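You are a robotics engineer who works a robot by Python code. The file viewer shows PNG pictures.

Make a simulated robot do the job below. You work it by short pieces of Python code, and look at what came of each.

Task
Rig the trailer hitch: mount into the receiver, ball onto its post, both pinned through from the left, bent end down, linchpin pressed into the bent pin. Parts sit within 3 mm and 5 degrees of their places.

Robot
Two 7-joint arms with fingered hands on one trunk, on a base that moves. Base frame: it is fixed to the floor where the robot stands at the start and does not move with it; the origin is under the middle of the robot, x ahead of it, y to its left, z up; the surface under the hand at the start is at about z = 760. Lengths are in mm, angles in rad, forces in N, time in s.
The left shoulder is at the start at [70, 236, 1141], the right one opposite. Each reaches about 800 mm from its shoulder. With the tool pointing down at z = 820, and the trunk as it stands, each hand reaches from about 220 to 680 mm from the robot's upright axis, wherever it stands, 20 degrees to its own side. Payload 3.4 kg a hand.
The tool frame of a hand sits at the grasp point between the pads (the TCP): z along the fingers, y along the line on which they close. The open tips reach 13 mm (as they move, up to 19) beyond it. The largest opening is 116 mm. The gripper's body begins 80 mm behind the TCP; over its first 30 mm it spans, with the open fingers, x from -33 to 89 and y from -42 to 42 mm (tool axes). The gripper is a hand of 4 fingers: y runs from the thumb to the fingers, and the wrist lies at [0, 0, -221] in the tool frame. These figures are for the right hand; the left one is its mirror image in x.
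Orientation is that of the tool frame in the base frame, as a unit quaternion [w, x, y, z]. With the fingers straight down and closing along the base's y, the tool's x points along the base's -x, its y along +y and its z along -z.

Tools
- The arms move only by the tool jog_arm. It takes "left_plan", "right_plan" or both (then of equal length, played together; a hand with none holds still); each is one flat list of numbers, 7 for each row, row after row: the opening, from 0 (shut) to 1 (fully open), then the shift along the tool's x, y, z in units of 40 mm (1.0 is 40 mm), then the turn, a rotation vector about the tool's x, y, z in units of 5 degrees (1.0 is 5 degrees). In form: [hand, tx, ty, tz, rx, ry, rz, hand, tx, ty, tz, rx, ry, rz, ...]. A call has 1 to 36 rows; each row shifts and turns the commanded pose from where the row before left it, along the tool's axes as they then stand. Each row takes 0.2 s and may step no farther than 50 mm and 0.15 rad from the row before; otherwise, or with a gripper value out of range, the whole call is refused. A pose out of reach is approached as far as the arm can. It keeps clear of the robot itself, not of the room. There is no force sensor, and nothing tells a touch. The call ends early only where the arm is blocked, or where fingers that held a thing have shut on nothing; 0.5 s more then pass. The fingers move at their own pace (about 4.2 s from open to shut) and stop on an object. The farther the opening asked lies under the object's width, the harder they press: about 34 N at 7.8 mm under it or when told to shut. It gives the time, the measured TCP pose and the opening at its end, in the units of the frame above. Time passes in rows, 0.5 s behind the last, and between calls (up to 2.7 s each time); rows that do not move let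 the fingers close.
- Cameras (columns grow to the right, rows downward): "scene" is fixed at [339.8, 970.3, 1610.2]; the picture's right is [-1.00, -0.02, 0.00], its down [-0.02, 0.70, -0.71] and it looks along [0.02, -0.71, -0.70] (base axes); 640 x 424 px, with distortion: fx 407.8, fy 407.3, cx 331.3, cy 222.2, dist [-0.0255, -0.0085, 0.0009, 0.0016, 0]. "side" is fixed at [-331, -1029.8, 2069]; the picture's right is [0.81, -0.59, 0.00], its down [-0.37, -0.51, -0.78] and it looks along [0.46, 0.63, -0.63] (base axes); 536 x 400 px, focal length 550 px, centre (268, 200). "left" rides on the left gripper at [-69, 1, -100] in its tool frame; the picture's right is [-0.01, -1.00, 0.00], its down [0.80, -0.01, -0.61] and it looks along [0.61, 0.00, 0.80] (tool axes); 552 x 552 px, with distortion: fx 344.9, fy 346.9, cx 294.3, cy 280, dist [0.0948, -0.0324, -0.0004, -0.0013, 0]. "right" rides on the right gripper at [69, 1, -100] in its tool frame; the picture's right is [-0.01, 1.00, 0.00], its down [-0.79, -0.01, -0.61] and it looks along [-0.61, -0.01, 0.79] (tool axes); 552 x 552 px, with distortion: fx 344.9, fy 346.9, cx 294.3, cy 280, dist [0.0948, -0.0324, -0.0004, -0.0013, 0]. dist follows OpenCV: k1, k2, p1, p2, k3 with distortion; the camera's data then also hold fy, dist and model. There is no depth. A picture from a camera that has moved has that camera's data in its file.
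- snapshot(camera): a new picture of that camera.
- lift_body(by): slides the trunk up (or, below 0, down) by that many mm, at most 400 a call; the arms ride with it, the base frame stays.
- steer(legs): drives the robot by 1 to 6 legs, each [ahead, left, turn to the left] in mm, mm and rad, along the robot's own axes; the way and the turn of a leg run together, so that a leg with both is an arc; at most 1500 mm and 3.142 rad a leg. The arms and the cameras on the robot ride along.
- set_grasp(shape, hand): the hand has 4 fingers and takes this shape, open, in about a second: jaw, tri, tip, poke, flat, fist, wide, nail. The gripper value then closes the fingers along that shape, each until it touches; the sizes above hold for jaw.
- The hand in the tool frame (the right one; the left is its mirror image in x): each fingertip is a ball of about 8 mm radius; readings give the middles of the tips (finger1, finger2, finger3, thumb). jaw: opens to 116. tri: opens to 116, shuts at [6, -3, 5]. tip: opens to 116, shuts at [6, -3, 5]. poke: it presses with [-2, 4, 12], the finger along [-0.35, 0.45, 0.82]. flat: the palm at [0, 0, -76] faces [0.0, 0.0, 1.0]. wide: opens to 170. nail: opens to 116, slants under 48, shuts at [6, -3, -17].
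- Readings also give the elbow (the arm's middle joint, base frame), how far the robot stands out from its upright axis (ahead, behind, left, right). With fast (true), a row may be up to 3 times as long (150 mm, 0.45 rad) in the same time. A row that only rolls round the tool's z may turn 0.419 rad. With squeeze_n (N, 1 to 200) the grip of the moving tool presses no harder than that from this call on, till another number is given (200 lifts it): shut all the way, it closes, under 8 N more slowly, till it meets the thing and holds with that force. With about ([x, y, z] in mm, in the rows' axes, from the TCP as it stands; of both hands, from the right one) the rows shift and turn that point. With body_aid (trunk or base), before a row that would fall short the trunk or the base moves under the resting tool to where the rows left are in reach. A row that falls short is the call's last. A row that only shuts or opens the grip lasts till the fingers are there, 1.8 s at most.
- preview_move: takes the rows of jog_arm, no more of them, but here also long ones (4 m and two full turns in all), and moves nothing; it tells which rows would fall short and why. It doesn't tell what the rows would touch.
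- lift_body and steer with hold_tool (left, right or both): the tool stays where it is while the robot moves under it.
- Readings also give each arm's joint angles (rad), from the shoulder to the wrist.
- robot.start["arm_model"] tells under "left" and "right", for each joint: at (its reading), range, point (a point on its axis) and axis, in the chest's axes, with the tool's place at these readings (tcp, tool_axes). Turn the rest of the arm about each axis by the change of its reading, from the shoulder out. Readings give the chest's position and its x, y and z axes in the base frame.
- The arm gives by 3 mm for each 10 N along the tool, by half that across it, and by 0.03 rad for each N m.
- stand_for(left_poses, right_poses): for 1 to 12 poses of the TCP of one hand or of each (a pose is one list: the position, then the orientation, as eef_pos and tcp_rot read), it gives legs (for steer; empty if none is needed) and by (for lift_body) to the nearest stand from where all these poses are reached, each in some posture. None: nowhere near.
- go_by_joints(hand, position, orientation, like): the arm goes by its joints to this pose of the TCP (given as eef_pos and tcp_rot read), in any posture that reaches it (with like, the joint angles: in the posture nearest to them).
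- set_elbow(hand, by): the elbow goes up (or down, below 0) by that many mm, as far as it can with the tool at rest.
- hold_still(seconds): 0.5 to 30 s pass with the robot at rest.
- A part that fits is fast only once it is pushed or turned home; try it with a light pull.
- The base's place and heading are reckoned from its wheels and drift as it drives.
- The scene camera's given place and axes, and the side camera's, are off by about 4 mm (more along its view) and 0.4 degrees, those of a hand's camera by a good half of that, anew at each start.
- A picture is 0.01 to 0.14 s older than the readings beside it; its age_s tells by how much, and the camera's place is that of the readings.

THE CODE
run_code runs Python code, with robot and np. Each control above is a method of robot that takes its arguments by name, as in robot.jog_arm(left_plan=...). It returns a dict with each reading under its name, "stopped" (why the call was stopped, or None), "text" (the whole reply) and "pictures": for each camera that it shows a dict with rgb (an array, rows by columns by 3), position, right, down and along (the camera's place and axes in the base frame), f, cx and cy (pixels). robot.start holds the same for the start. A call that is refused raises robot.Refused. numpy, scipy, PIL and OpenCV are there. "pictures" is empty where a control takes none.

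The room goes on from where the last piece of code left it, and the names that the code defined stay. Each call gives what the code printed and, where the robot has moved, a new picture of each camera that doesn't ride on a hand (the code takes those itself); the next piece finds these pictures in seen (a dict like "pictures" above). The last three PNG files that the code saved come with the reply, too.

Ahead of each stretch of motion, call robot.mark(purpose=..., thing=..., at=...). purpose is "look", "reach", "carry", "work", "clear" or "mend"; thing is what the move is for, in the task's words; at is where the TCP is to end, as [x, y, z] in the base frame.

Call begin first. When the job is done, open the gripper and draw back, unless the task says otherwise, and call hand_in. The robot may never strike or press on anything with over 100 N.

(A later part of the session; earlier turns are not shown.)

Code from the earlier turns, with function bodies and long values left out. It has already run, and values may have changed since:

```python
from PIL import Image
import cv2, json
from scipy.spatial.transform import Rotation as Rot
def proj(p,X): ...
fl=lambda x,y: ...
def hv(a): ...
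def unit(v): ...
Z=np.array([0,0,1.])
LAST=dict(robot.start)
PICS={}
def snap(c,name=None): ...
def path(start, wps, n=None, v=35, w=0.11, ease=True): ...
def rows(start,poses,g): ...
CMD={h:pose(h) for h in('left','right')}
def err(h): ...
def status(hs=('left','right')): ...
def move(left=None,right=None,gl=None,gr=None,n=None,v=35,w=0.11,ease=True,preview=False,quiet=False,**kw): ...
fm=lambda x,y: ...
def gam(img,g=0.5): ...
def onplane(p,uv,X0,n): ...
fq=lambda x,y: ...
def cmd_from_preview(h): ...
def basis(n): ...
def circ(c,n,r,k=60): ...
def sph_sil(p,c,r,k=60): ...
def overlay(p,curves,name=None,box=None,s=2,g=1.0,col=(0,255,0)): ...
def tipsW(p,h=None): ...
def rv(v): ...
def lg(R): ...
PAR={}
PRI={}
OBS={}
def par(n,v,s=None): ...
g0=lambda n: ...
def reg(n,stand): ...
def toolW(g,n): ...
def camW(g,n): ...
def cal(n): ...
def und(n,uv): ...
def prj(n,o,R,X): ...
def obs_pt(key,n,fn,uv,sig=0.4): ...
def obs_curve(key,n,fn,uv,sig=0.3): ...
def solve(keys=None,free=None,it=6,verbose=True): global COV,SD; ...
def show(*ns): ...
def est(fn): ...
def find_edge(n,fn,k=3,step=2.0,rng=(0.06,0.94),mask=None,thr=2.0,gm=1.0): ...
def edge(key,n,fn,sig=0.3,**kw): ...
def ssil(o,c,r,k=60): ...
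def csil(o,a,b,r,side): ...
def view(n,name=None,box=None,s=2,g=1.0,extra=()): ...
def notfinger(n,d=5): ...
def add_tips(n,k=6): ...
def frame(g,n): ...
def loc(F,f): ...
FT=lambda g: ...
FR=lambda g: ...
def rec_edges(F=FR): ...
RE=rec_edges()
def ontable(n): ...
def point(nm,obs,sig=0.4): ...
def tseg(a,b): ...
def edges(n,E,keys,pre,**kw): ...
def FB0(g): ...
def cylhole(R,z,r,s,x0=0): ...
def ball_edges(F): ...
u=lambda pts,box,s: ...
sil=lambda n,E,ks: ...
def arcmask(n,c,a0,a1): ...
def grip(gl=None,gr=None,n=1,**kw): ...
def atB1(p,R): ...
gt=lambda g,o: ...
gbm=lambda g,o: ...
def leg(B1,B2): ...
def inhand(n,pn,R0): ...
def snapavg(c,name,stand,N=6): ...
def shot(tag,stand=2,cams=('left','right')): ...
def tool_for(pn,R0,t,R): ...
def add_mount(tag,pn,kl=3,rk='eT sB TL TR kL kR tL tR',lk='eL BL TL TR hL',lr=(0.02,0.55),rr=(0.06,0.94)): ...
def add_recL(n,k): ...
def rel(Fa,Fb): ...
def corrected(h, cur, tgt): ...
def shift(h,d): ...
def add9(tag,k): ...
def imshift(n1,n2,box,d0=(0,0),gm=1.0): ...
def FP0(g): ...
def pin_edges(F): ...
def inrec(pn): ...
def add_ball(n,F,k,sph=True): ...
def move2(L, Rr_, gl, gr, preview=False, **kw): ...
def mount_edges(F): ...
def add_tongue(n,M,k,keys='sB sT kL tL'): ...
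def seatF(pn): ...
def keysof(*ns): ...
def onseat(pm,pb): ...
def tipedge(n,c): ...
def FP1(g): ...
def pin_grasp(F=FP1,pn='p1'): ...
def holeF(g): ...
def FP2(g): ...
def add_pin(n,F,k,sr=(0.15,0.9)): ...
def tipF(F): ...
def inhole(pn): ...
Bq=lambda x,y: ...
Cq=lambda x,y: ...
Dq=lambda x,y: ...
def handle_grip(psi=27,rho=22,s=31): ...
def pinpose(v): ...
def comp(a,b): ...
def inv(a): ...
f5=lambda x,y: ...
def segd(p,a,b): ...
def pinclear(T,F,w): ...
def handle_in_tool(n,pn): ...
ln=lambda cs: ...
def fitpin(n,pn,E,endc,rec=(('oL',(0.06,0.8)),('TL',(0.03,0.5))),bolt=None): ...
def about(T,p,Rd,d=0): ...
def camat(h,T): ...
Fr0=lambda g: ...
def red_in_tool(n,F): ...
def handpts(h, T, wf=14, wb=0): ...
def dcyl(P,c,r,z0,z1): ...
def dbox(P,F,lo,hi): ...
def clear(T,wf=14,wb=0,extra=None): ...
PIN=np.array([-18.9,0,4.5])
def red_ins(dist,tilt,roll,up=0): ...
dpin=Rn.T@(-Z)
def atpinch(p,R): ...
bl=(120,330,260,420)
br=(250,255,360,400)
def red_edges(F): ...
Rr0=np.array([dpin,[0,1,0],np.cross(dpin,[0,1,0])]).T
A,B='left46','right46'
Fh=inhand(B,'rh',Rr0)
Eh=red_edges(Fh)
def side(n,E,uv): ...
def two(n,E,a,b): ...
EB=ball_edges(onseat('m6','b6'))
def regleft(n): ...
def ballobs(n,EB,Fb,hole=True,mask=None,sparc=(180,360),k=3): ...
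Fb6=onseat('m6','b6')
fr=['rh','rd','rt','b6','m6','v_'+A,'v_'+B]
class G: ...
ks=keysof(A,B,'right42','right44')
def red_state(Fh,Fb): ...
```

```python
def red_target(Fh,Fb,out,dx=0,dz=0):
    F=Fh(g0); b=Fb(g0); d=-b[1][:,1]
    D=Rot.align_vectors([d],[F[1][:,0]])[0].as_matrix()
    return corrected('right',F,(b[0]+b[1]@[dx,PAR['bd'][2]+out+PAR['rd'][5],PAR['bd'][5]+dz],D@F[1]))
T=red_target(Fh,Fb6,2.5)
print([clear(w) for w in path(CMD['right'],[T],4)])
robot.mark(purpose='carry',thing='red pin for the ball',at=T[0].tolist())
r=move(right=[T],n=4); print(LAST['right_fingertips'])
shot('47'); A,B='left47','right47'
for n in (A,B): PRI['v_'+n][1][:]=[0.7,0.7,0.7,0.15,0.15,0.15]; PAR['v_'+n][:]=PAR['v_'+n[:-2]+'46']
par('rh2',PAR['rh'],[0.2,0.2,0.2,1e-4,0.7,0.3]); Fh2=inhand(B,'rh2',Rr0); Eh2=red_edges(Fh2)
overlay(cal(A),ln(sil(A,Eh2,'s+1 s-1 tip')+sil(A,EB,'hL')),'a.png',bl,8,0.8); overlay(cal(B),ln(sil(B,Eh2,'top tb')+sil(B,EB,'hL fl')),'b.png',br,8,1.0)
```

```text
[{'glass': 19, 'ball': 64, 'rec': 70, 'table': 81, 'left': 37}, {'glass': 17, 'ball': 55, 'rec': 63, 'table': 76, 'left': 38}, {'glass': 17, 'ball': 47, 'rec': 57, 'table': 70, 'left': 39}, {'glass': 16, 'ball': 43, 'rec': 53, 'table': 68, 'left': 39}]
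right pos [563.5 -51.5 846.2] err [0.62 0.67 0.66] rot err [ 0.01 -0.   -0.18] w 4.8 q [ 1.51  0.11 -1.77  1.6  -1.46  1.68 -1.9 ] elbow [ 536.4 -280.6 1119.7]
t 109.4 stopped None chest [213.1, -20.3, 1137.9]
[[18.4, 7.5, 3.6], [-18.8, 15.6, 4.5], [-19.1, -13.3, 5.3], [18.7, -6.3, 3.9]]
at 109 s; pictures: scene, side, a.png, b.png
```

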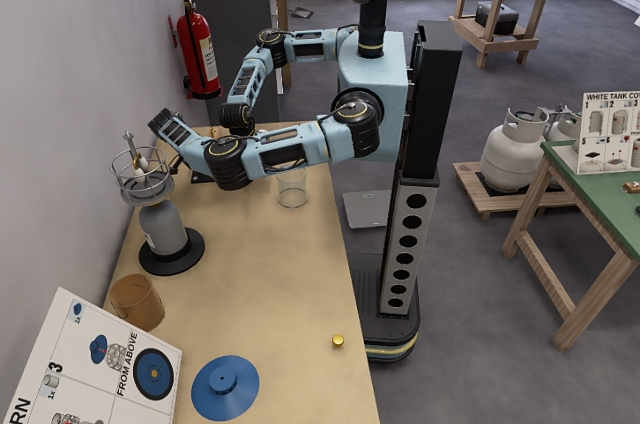

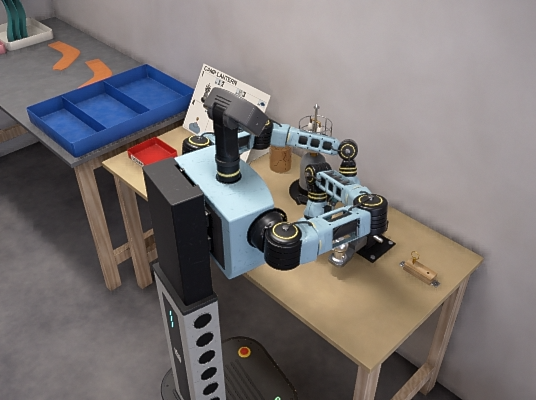

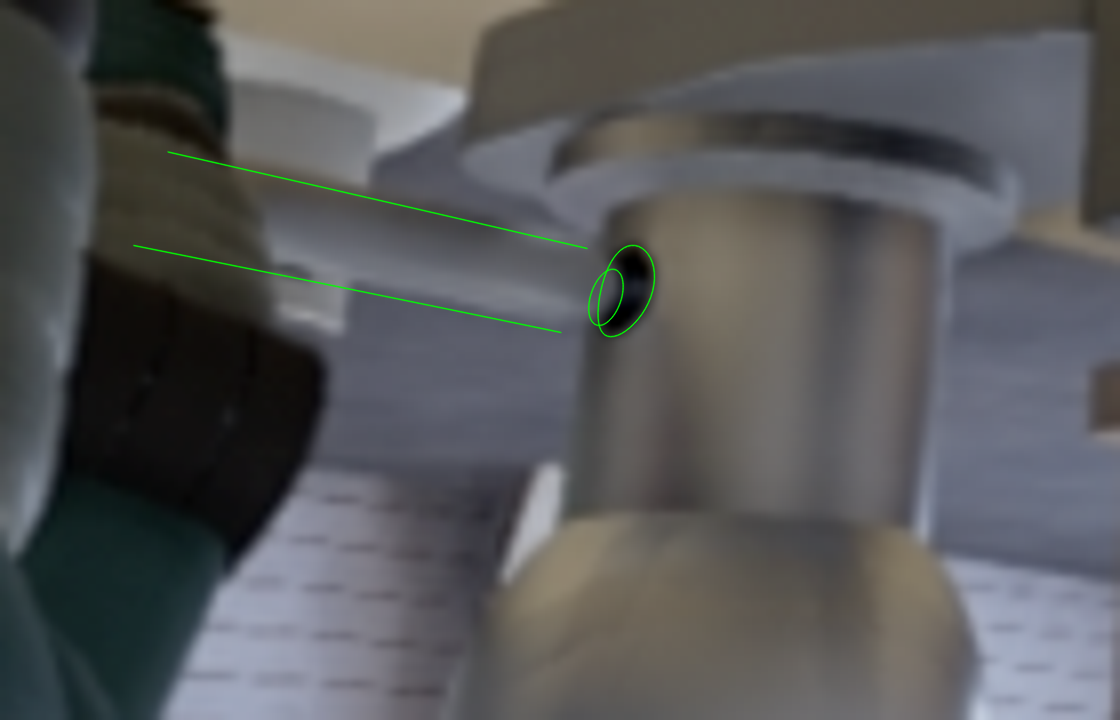

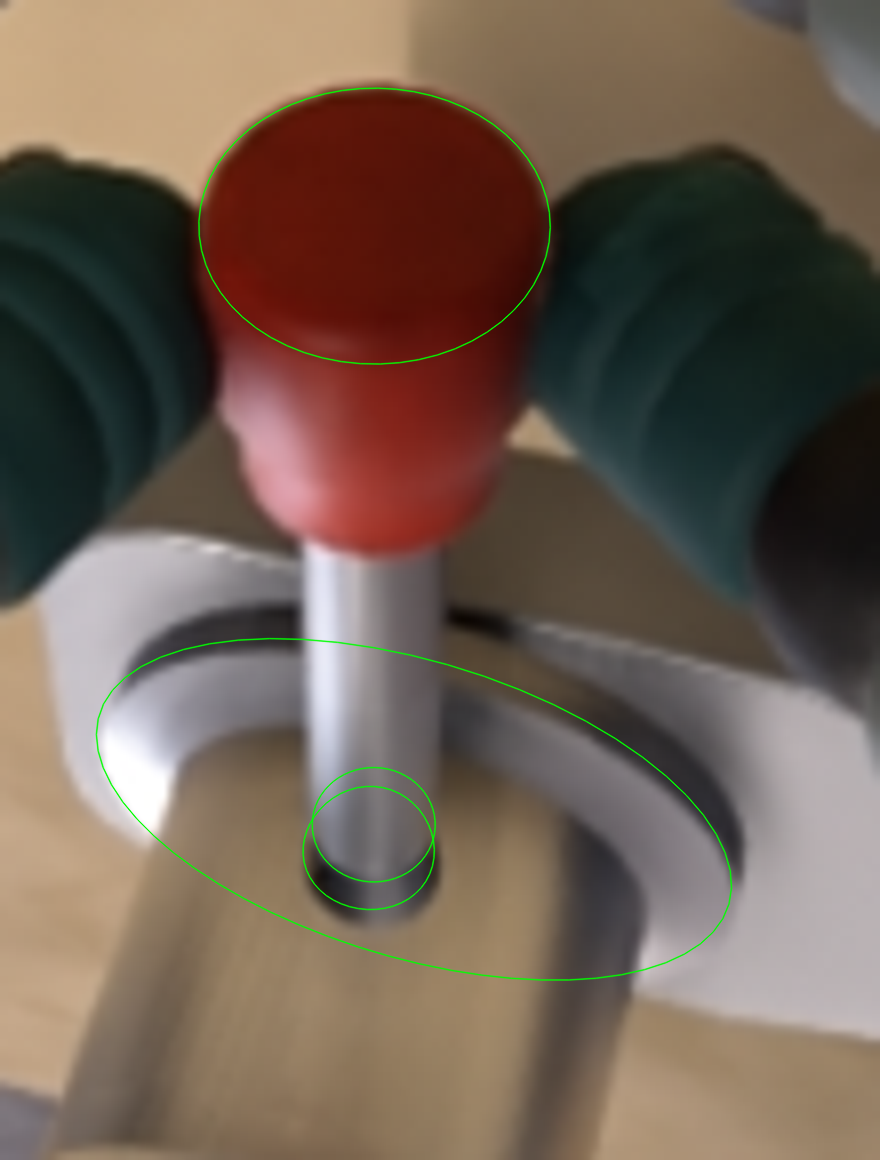

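```python
obs_curve('top',B,Eh2['top'],u([(198,240),(220,163),(290,102),(375,84),(460,103),(528,163),(550,238)],br,8),0.3)
obs_curve('col',B,Eh2['col'],u([(248,485),(285,529),(330,551),(375,558),(420,551),(462,528),(500,478)],br,8),0.4)
two(B,Eh2,u([(303,590),(307,700),(311,820)],br,8),u([(446,580),(441,700),(436,820)],br,8))
obs_curve('tb',B,Eh2['tb'],u([(322,852),(345,872),(375,879),(405,871),(428,850)],br,8),0.5)
obs_curve('bhL',B,EB['hL'],u([(306,862),(318,900),(345,921),(375,927),(410,919),(432,898),(440,868)],br,8),0.3)
obs_curve('bfl',B,EB['fl'],u([(103,745),(128,693),(200,657),(295,648),(560,715),(660,785),(725,860),(738,915),(690,977)],br,8),0.5)
two(A,Eh2,u([(400,198),(550,232)],bl,8),u([(360,287),(540,322)],bl,8))
obs_curve('tip',A,Eh2['tip'],u([(626,283),(624,300)],bl,8),0.6)
regleft(A); edge('bhL',A,EB['hL'],k=2,rng=(0,1),step=1.2,mask=lambda q:q[0]>198.5)
fr=['rh','rh2','rd','rt','b6','m6','v_left46','v_right46','v_'+A,'v_'+B]
solve(keysof(A,B,'left46','right46','right42','right44'),fr+['r0'])
for k in fr: print(k,PAR[k],SD[k])
red_state(Fh2,Fb6)
view(A,'a.png',bl,8,0.8); view(B,'b.png',br,7,1.0)
```

```text
median rms 0.13 worst []
rh [-10.14   0.33   3.33   0.     1.57  -0.21] [0.41 0.09 0.56 0.   0.45 0.14]
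rh2 [-10.2    0.3    3.56   0.     1.48  -0.17] [0.14 0.08 0.17 0.   0.33 0.12]
rd [ 8.29 10.    6.9  20.31  3.98 66.67] [0.06 0.01 0.16 0.38 0.05 0.67]
rt [4.01 2.73] [0.6  0.56]
b6 [-0.36  0.12 -0.    0.01 -0.02  0.35] [0.33 0.38 0.1  0.1  0.1  0.65]
m6 [95.14  0.89 -1.03 -0.73  0.21  0.06] [0.27 0.46 0.28 0.28 0.1  0.17]
v_left46 [ 0.11 -0.43 -0.24  0.06  0.06 -0.01] [0.23 0.3  0.21 0.13 0.09 0.11]
v_right46 [ 0.73  0.09  0.52 -0.03 -0.01  0.08] [0.4  0.53 0.37 0.14 0.15 0.14]
v_left47 [ 0.44  0.04 -0.12  0.01 -0.08 -0.01] [0.28 0.45 0.24 0.14 0.1  0.12]
v_right47 [ 0.22 -0.13 -0.39  0.05  0.02  0.02] [0.37 0.51 0.33 0.14 0.15 0.14]
tip rel. hole (x, out, z) [ 0.    1.79 -0.03] head top [ 0.2  68.46  0.18] dir deg [-0.17 -0.18]
at 109 s; pictures: a.png, b.png
```

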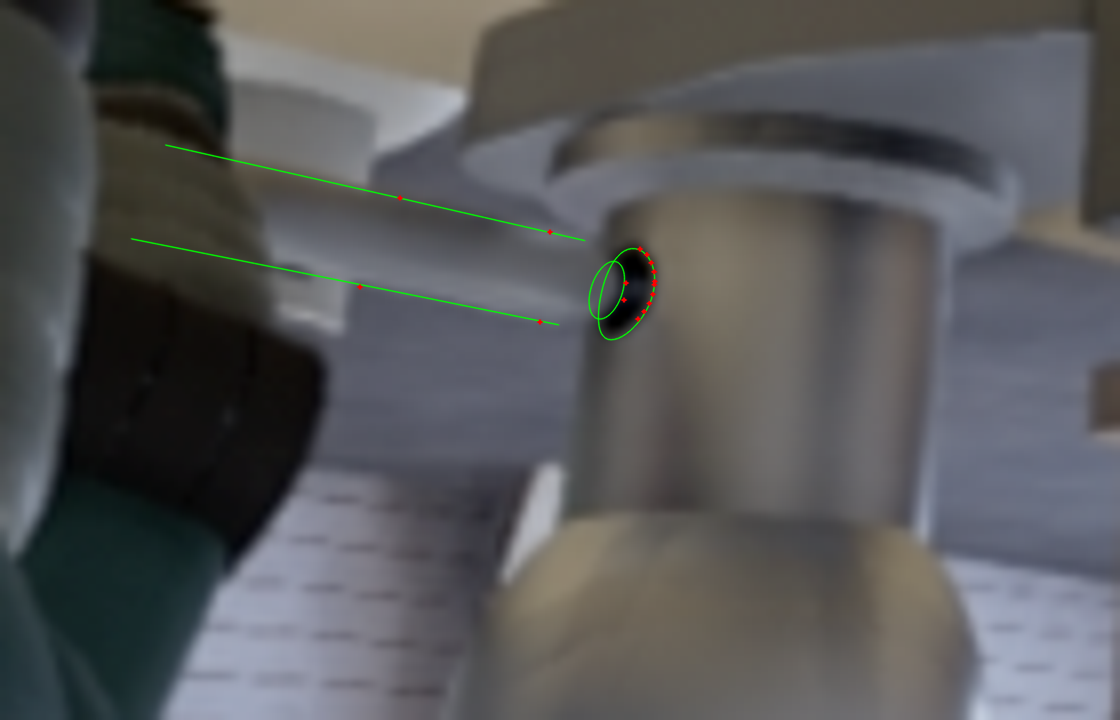

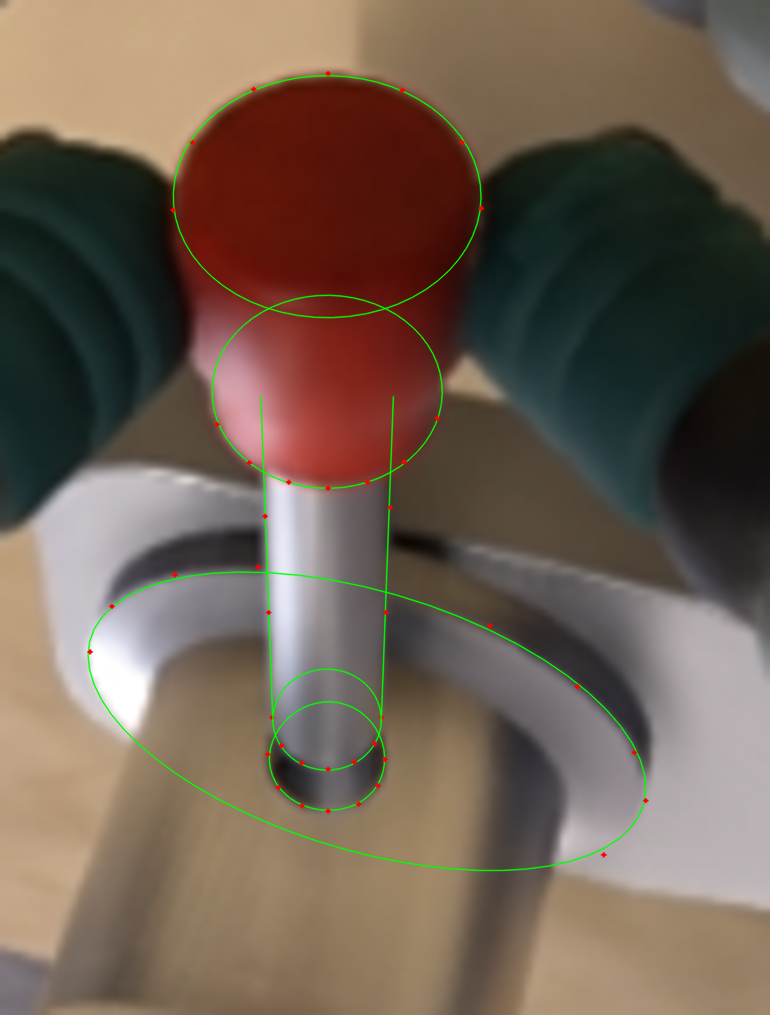

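```python
def redc(n):
    im=PICS[n]['rgb'].astype(float)[250:360,250:350]; m=(im[...,0]>2.2*im[...,1])&(im[...,0]>40)
    ys,xs=np.nonzero(m); return np.array([xs.mean()+250,ys.mean()+250,ys.min()+250,m.sum()])
din=-Fb6(g0)[1][:,1]; T0r=CMD['right']
robot.mark(purpose='work',thing='red pin for the ball',at=(T0r[0]+din*49).tolist())
r=move(right=[(T0r[0]+din*21,T0r[1])],n=6); shot('48')
print(redc('right47'),redc('right48'))
if not r['stopped'] and abs(redc('right48')[2]-redc('right47')[2])<=2:
    r=move(right=[(T0r[0]+din*49.5,T0r[1])],n=6); shot('49'); print(redc('right49')); tg='49'
else: tg='48'
print(LAST['right_fingertips'])
overlay(cal('left'+tg),[],'a.png',None,2,0.8); overlay(cal('right'+tg),ln(sil('right'+tg,EB,'hL fl')),'b.png',(230,240,380,400),7,1.0)
```

```text
right pos [566.1 -71.2 845.9] err [0.04 1.73 0.1 ] rot err [ 0.01 -0.   -0.18] w 4.8 q [ 1.52  0.18 -1.78  1.65 -1.47  1.67 -1.92] elbow [ 535.1 -301.2 1117.7]
t 111.3 stopped None chest [213.1, -20.4, 1137.9]
[ 297.15  291.09  266.   1725.  ] [ 297.04  291.27  266.   1736.  ]
right pos [ 570.6 -100.1  847.7] err [0.22 1.   1.54] rot err [ 0.09 -0.08 -0.17] w 4.8 q [ 1.54  0.27 -1.78  1.71 -1.48  1.67 -1.95] elbow [ 531.9 -321.6 1124.9]
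t 112.9 stopped None chest [213.1, -20.6, 1137.9]
[ 295.16  297.38  266.   2135.  ]
[[18.4, 7.5, 3.6], [-18.8, 15.6, 4.5], [-19.1, -13.3, 5.3], [18.7, -6.3, 3.9]]
at 113 s; pictures: scene, side, a.png, b.png
```

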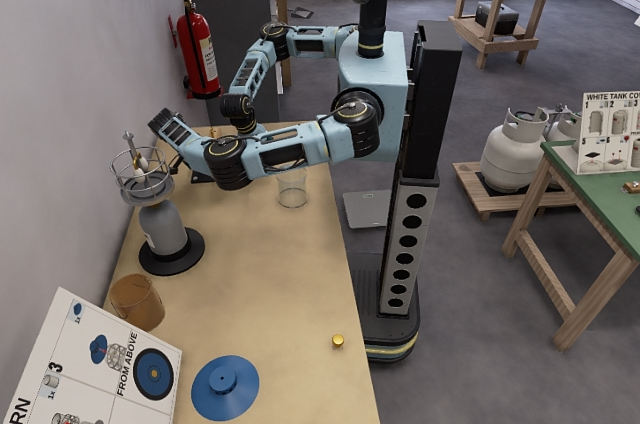

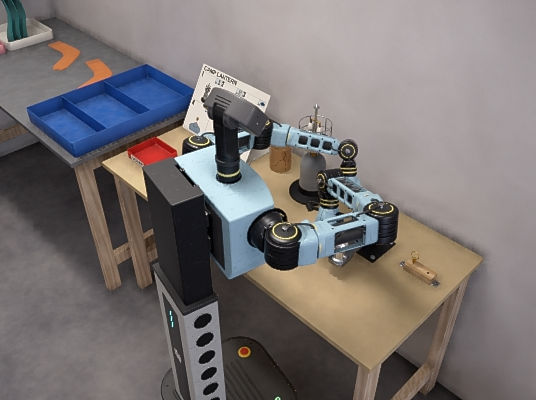

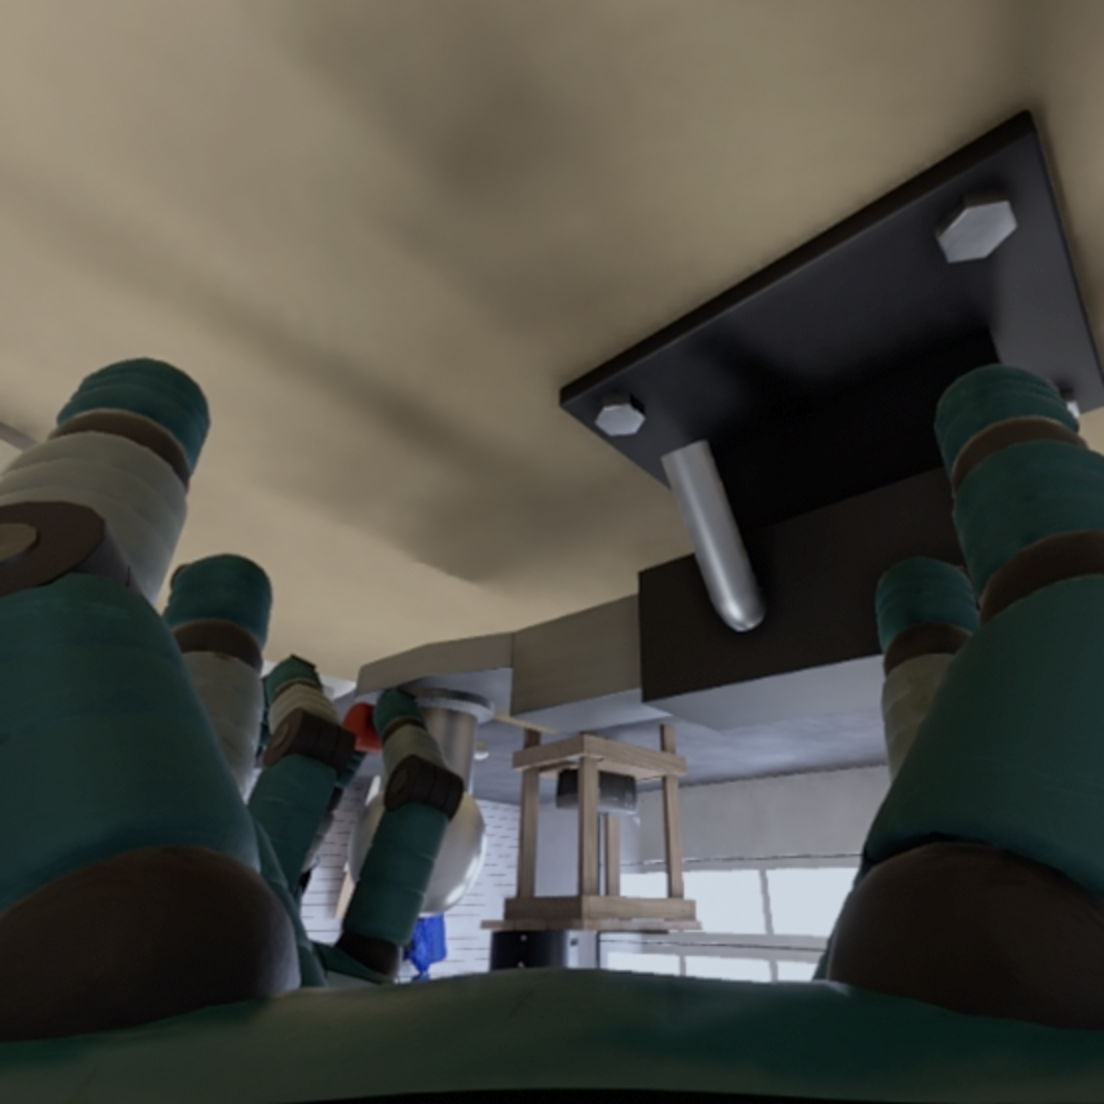

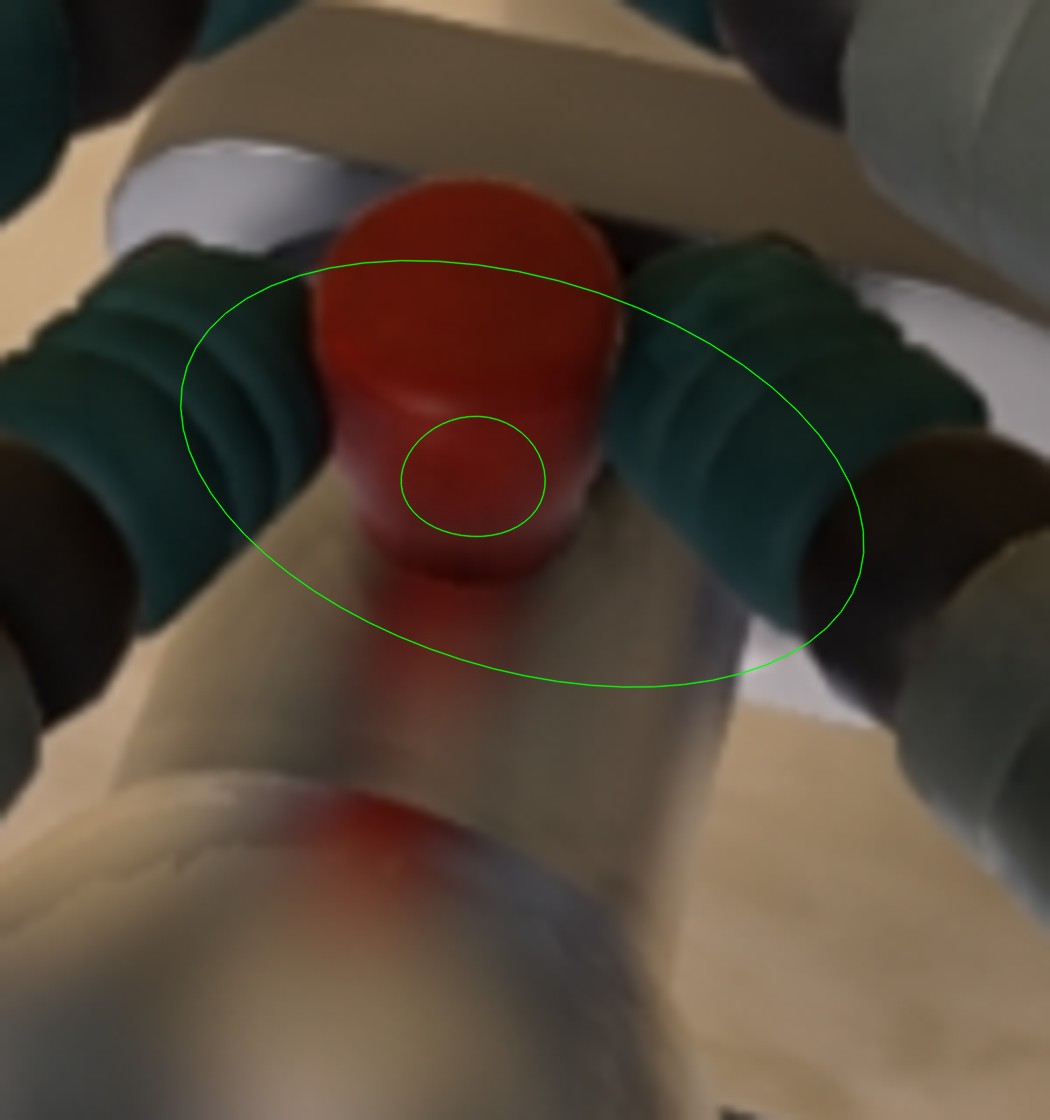

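```python
A,B='left49','right49'
for n in (A,B): PRI['v_'+n][1][:]=[0.7,0.7,0.7,0.15,0.15,0.15]; PAR['v_'+n][:]=PAR['v_'+n[:-2]+'46']
regleft(A); point('bFL',[(A,fl(978,231))],0.6); point('bNL',[(A,fl(621.5,420))],0.6); solve(keysof(A),['v_'+A])
par('rs',[0,0,0],[0.3,5,0.3])
def Frs(g):
    t,R=Fb6(g); v=g('rs'); return t+R@([0,g('bd')[2]+g('rd')[3],g('bd')[5]]+v),R@np.array([[0,-1,0],[1,0,0],[0,0,1.]]).T
Es=red_edges(Frs); bl2=(150,330,270,410)
a=overlay(cal(A),[],None,bl2,8,0.7); b=overlay(cal(A),ln(sil(A,Es,'top tip tb')+sil(A,EB,'fl n+1 n-1')),None,bl2,8,0.7); Image.fromarray(np.vstack([a,b])).save('a.png')
a=overlay(cal('right48'),[],None,(265,255,330,335),8,0.8); b=overlay(cal('right49'),[],None,(265,255,330,335),8,0.8); Image.fromarray(np.hstack([a,b])).save('b.png')
```

```text
median rms 0.19 worst []
at 113 s; pictures: a.png, b.png
```

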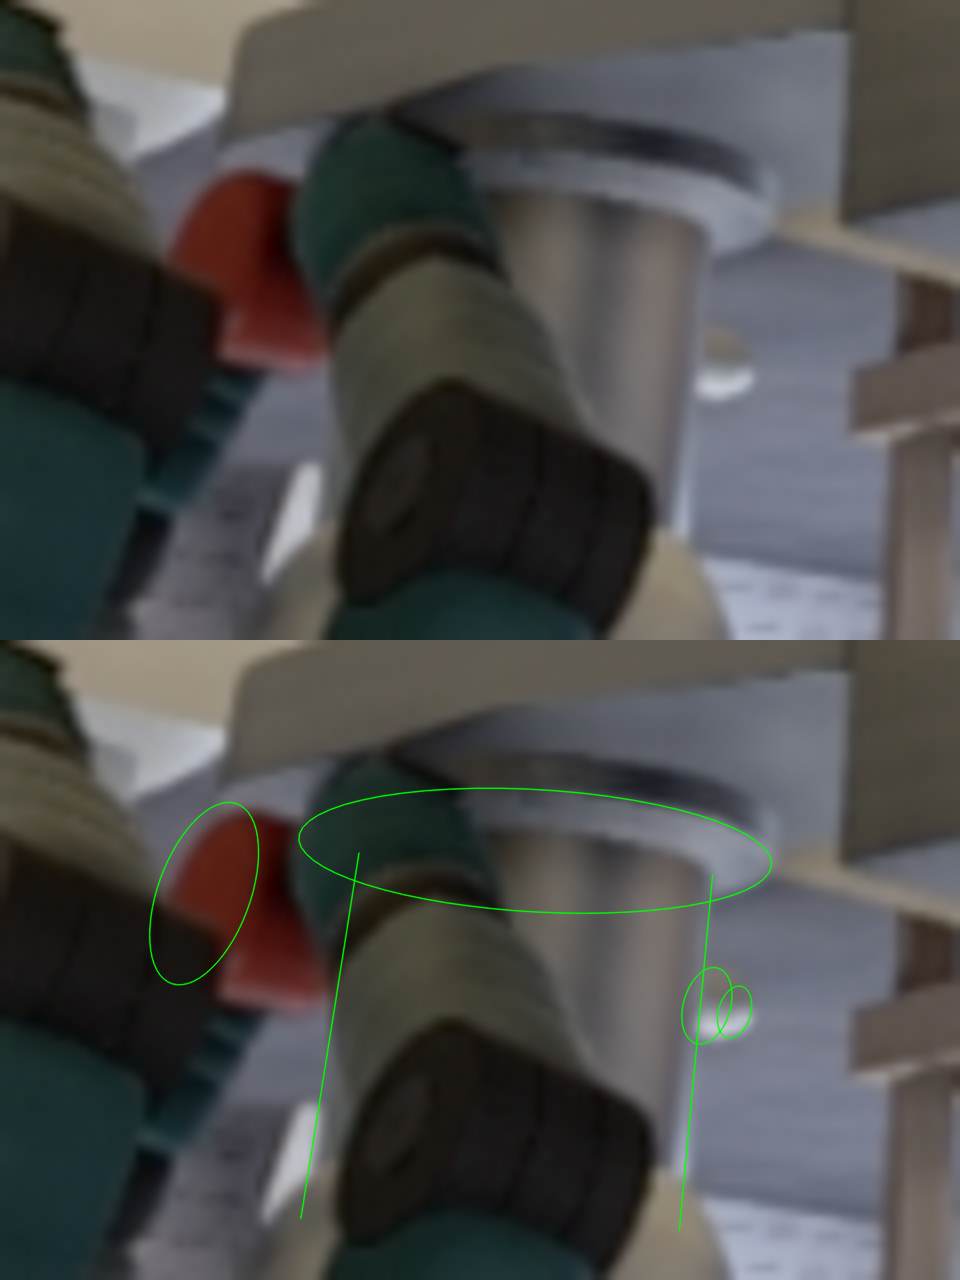

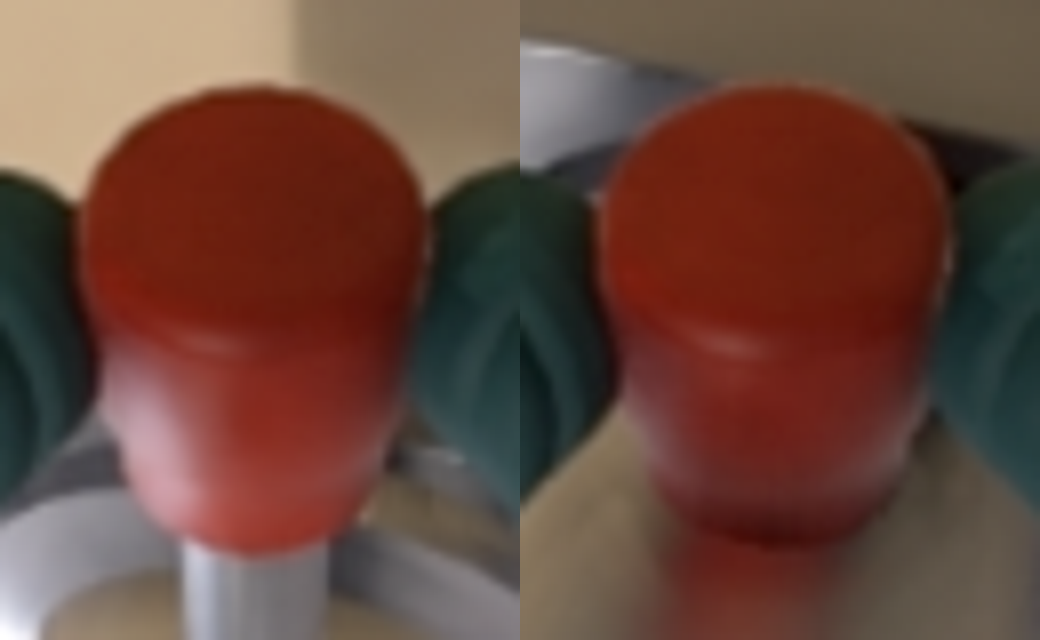

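```python
robot.mark(purpose='work',thing='red pin for the ball',at=(T0r[0]+din*52.5).tolist())
r=move(right=[(T0r[0]+din*52.5-Z*0.4,T0r[1])],n=2); shot('50'); print(LAST['right_fingertips'])
a=overlay(cal('left49'),[],None,bl2,8,0.7); b=overlay(cal('left50'),[],None,bl2,8,0.7); Image.fromarray(np.vstack([a,b])).save('a.png')
bx=(235,235,345,385); a=overlay(cal('right49'),[],None,bx,5,0.8); b=overlay(cal('right50'),[],None,bx,5,0.8); Image.fromarray(np.hstack([a,b])).save('b.png')
def shift_px(n1,n2,box):
    g1,g2=[cv2.cvtColor(PICS[n]['rgb'],cv2.COLOR_RGB2GRAY).astype(np.float32) for n in (n1,n2)]
    t=g1[box[1]:box[3],box[0]:box[2]]; M=np.array([[1,0,box[0]],[0,1,box[1]]],np.float32)
    try: cc,M=cv2.findTransformECC(t,g2,M,cv2.MOTION_TRANSLATION,(3,100,1e-5),None,1)
    except cv2.error: return None
    return (M[:,2]-box[:2]).round(2),round(cc,3)
for nm,bx in [('tip',(238,368,248,382)),('flange',(225,342,250,356)),('tongue',(176,326,192,342)),('rec',(312,280,330,296)),('head',(172,349,184,360))]: print(nm,shift_px('left49','left50',bx))
```

```text
right pos [ 569.9 -101.7  846.7] err [-0.94  2.36  0.9 ] rot err [ 0.01 -0.   -0.18] w 4.8 q [ 1.54  0.28 -1.79  1.72 -1.49  1.67 -1.95] elbow [ 529.6 -328.4 1123.5]
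t 113.6 stopped None chest [213.0, -20.2, 1137.9]
[[18.4, 7.5, 3.6], [-18.8, 15.6, 4.5], [-19.1, -13.3, 5.3], [18.7, -6.3, 3.9]]
tip (array([ 1.81, -0.61]), 0.991)
flange (array([1.63, 0.11]), 0.994)
tongue (array([1.13, 0.07]), 0.998)
rec (array([0.26, 0.25]), 0.999)
head (array([1.91, 0.31]), 0.992)
at 114 s; pictures: scene, side, a.png, b.png
```

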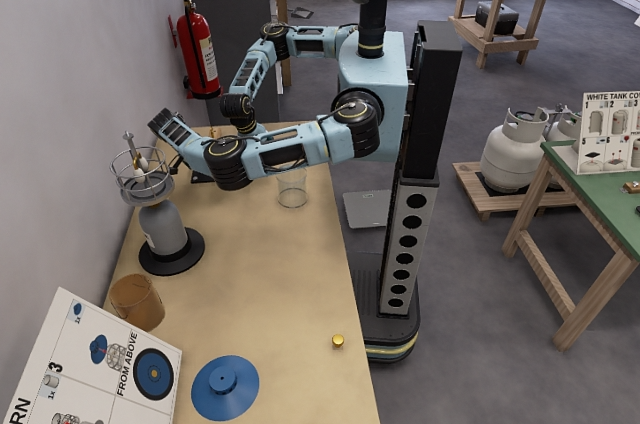

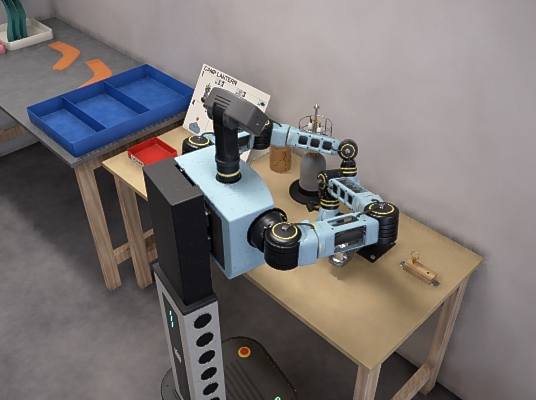

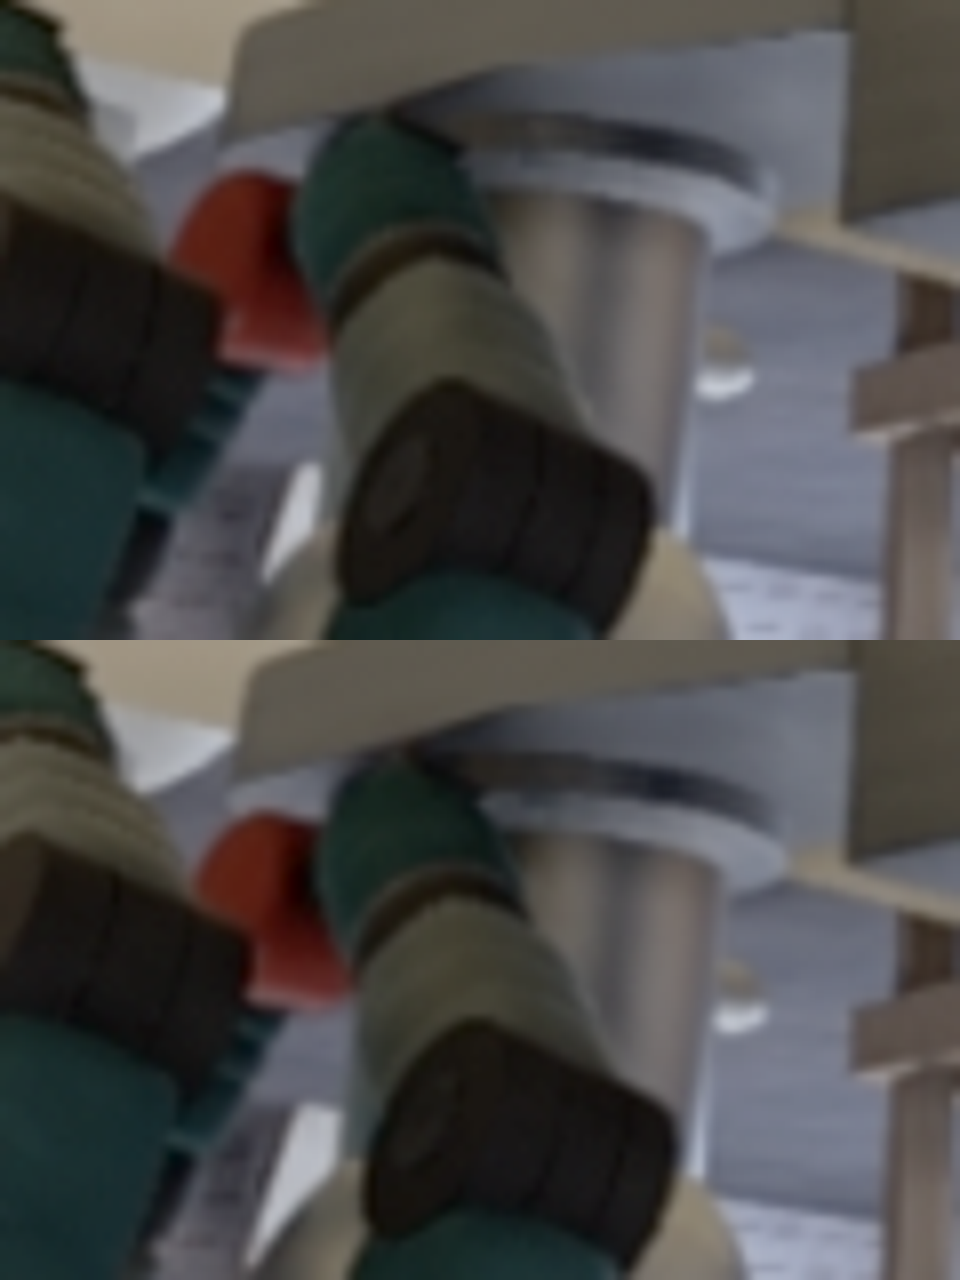

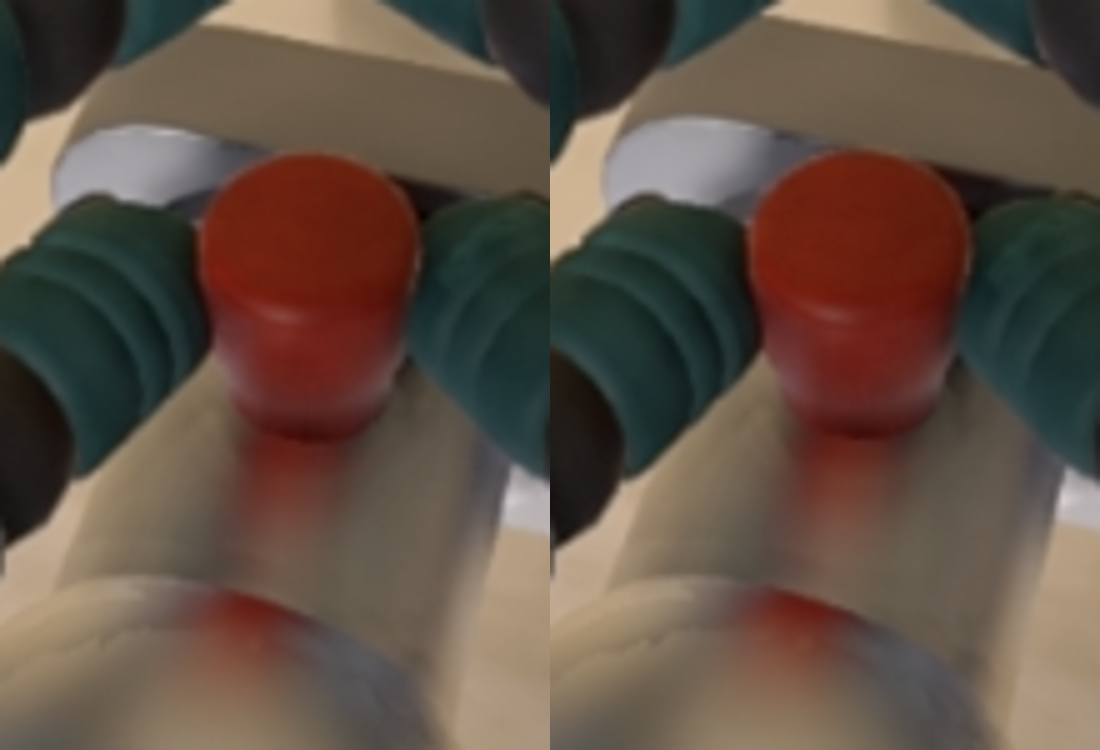

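```python
ims=[]
for n in PICS:
    if n.startswith(('scene','side')): continue
    p=cal(n); X=np.array([[785.4,-282.8,810]]); 
    if (X[0]-p['position'])@p['along']<30: continue
    uv=proj(p,X)[0]
    if 10<uv[0]<542 and 10<uv[1]<470: 
        d=np.linalg.norm(X[0]-p['position']); im=p['rgb'][max(0,int(uv[1])-6):int(uv[1])+6,max(0,int(uv[0])-6):int(uv[0])+6].astype(int)
        if ((im[...,0]>2.2*im[...,2])&(im[...,0]>60)).sum()>4: ims.append((n,uv,d)); print(n,uv.round(),round(d),p['position'].round())
out=[]
for n in ['right0','right13','left17','right42']:
    p=cal(n); uv=proj(p,np.array([[785.4,-282.8,810]]))[0]; d=(np.array([785.4,-282.8,810])-p['position'])@p['along']; h=int(38*345/d)
    bx=(int(uv[0])-h,int(uv[1])-h,int(uv[0])+h,int(uv[1])+h); print(n,bx); out.append(cv2.resize(overlay(p,[],None,bx,8,0.8),(560,560)))
Image.fromarray(np.vstack([np.hstack(out[:2]),np.hstack(out[2:])])).save('a.png')
print(proj(cal('left50'),np.array([[737,-165,z] for z in (841,858,880,905)])))
```

```text
right0 [235. 289.] 555 [ 442. -187. 1235.]
left6 [340. 459.] 501 [ 659.  150. 1028.]
left6b [340. 459.] 501 [ 659.  150. 1028.]
left7 [340. 459.] 501 [ 659.  150. 1028.]
left8 [340. 459.] 501 [ 659.  150. 1028.]
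left9 [340. 459.] 501 [ 659.  150. 1028.]
left10 [340. 459.] 501 [ 659.  150. 1028.]
left11 [340. 459.] 501 [ 659.  150. 1028.]
left12 [340. 459.] 503 [ 658.  152. 1029.]
right13 [216. 380.] 210 [ 631. -354.  933.]
left17 [200. 384.] 483 [500.  67. 982.]
left22 [201. 383.] 483 [500.  65. 983.]
right26 [205. 435.] 197 [ 627. -355.  902.]
left27 [201. 384.] 482 [499.  65. 982.]
left29 [201. 384.] 482 [499.  65. 982.]
left34 [201. 384.] 483 [500.  67. 982.]
left36 [200. 383.] 483 [500.  67. 982.]
left37 [201. 383.] 483 [500.  67. 982.]
left38 [200. 384.] 483 [500.  67. 982.]
right38 [331. 434.] 324 [714.  -7. 965.]
right39 [210. 208.] 215 [ 698. -398.  970.]
right40 [210. 208.] 215 [ 698. -398.  970.]
right41 [210. 209.] 216 [ 698. -398.  970.]
right42 [210. 208.] 216 [ 698. -397.  970.]
right43 [210. 209.] 216 [ 698. -398.  970.]
right44 [185. 267.] 166 [ 744. -369.  946.]
right0 (212, 266, 258, 312)
right13 (149, 313, 281, 445)
left17 (171, 354, 229, 412)
right42 (147, 145, 273, 271)
[[417.49 340.43]
 [422.06 367.14]
 [428.69 405.07]
 [437.35 453.7 ]]
at 114 s; pictures: a.png
```

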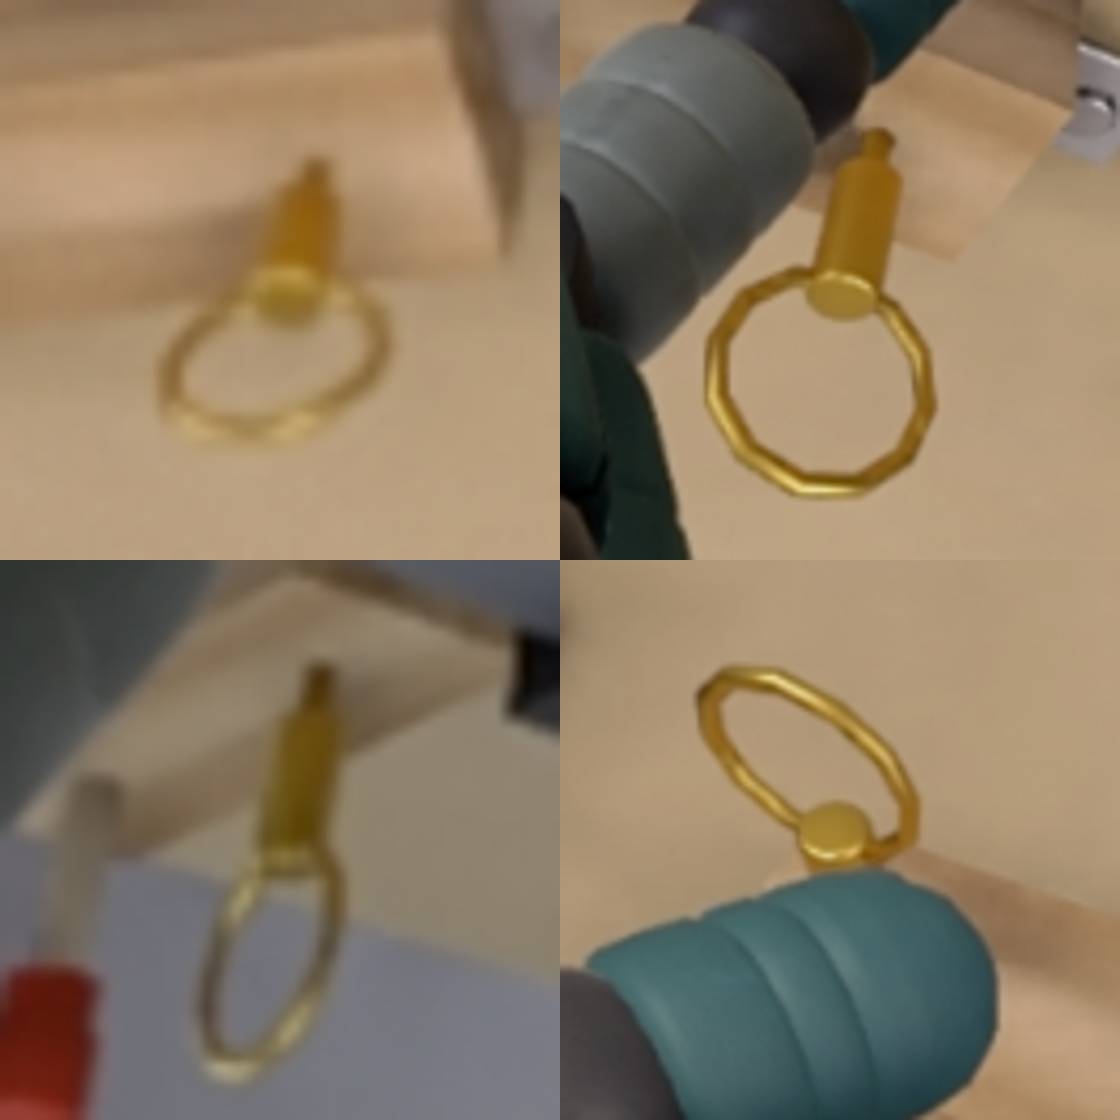

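```python
par('ld',[4.7,20,2.2,45,12.6,14],[0.5,2,0.3,5,1.5,1.5])
def lin_edges(F):
    d=lambda g:g('ld'); E={}
    E['top']=loc(F,lambda g:circ([0.4,0,0],[1,0,0],d(g)[0]-0.1)); E['bot']=loc(F,lambda g:circ([d(g)[1],0,0],[1,0,0],d(g)[0]))
    hd=loc(F,lambda g:[[1,0,0],[d(g)[1],0,0]]); sh=loc(F,lambda g:[[d(g)[1],0,0],[d(g)[3]-2,0,0]])
    for s in (1,-1):
        E['h%+d'%s]=lambda g,o,s=s:csil(o,*hd(g),d(g)[0],s); E['s%+d'%s]=lambda g,o,s=s:csil(o,*sh(g),d(g)[2],s)
    E['ring']=loc(F,lambda g:circ([-d(g)[4],0,0],[0,0,1],d(g)[5]))
    E['tb']=loc(F,lambda g:circ([d(g)[3]-2,0,0],[1,0,0],d(g)[2])); E['tip']=loc(F,lambda g:circ([d(g)[3],0,0],[1,0,0],1.2))
    E['c']=loc(F,lambda g:[0,0,0])
    return E
Rl0=np.array([-Z,hv(98.3),np.cross(-Z,hv(98.3))]).T
par('l0',[785.4,-282.8,811.8,0,0,0],[2,2,2,5,1.5,1.5]); Fl0=lambda g:(g('l0')[:3],Rl0@rv(g('l0')[3:])); L0e=lin_edges(Fl0)
def cr(pts,bx,off): return u([(x-off[0],y-off[1]) for x,y in pts],bx,560/(bx[2]-bx[0]))
b13=(149,313,281,445); b17=(171,354,229,412); b42=(147,145,273,271)
obs_pt('lc','right13',L0e['c'],cr([(842,296)],b13,(560,0))[0],0.4); obs_pt('lc','right42',L0e['c'],cr([(835,828)],b42,(560,560))[0],0.4); obs_pt('lc','left17',L0e['c'],cr([(291,862)],b17,(0,560))[0],0.5)
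obs_curve('lr','right13',L0e['ring'],cr([(775,285),(735,322),(717,375),(732,432),(777,473),(832,487),(885,470),(920,425),(922,375),(900,325)],b13,(560,0)),0.5)
obs_curve('lr','right42',L0e['ring'],cr([(770,805),(728,760),(708,715),(725,681),(775,679),(830,707),(880,752),(906,800),(905,840)],b42,(560,560)),0.5)
obs_curve('lr','left17',L0e['ring'],cr([(232,910),(212,970),(207,1030),(232,1070),(285,1040),(320,975),(336,900)],b17,(0,560)),0.5)
L0e['base']=loc(Fl0,lambda g:[g('l0')[2]-g('hold')[0],0,0])
obs_pt('lb','right13',L0e['base'],cr([(880,136)],b13,(560,0))[0],0.5); obs_pt('lb','left17',L0e['base'],cr([(322,670)],b17,(0,560))[0],0.5)
obs_curve('lbot','right13',L0e['bot'],cr([(842,163),(855,155),(890,163),(902,180)],b13,(560,0)),0.5)
pics=['right13','right42','left17']
kl=lambda:[k for k in keysof(*pics) if k[1] in('lc','lr','lb','lbot','lh+1','lh-1')]
solve(kl(),['l0','ld'])
edges('right13',L0e,'h+1 h-1','l',k=2,rng=(0.25,0.9)); edges('left17',L0e,'h+1 h-1','l',k=1.5,rng=(0.25,0.9))
solve(kl(),['l0','ld']); print(PAR['l0'],SD['l0'],PAR['ld'],SD['ld'])
out=[]
for n in ['right26','right13','right38','right42','right44','right45']:
    p=cal(n); uv=proj(p,np.array([[785.4,-282.8,810]]))[0]; d=(np.array([785.4,-282.8,810])-p['position'])@p['along']; h=int(34*345/d)
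    bx=(int(uv[0])-h,int(uv[1])-h,int(uv[0])+h,int(uv[1])+h); out.append(overlay(p,ln(sil(n,L0e,'top bot h+1 h-1 s+1 s-1 ring')),None,bx,480.1/(2*h),0.8))
Image.fromarray(np.vstack([np.hstack(out[:3]),np.hstack(out[3:])])).save('a.png')
```

```text
median rms 0.54 worst [(('right42', 'lc'), 0.78), (('right42', 'lr'), 0.73), (('left17', 'lc'), 0.63)]
median rms 0.41 worst [(('right13', 'lb'), 1.17), (('right42', 'lr'), 0.88), (('right42', 'lc'), 0.77), (('left17', 'lh+1'), 0.67)]
[ 785.41 -282.54  812.14    0.04   -0.21   -0.61] [0.14 0.1  0.25 1.22 0.54 0.4 ] [ 4.77 20.3   2.2  45.   11.76 13.72] [0.07 0.42 0.3  5.   0.33 0.16]
at 114 s; pictures: a.png
```

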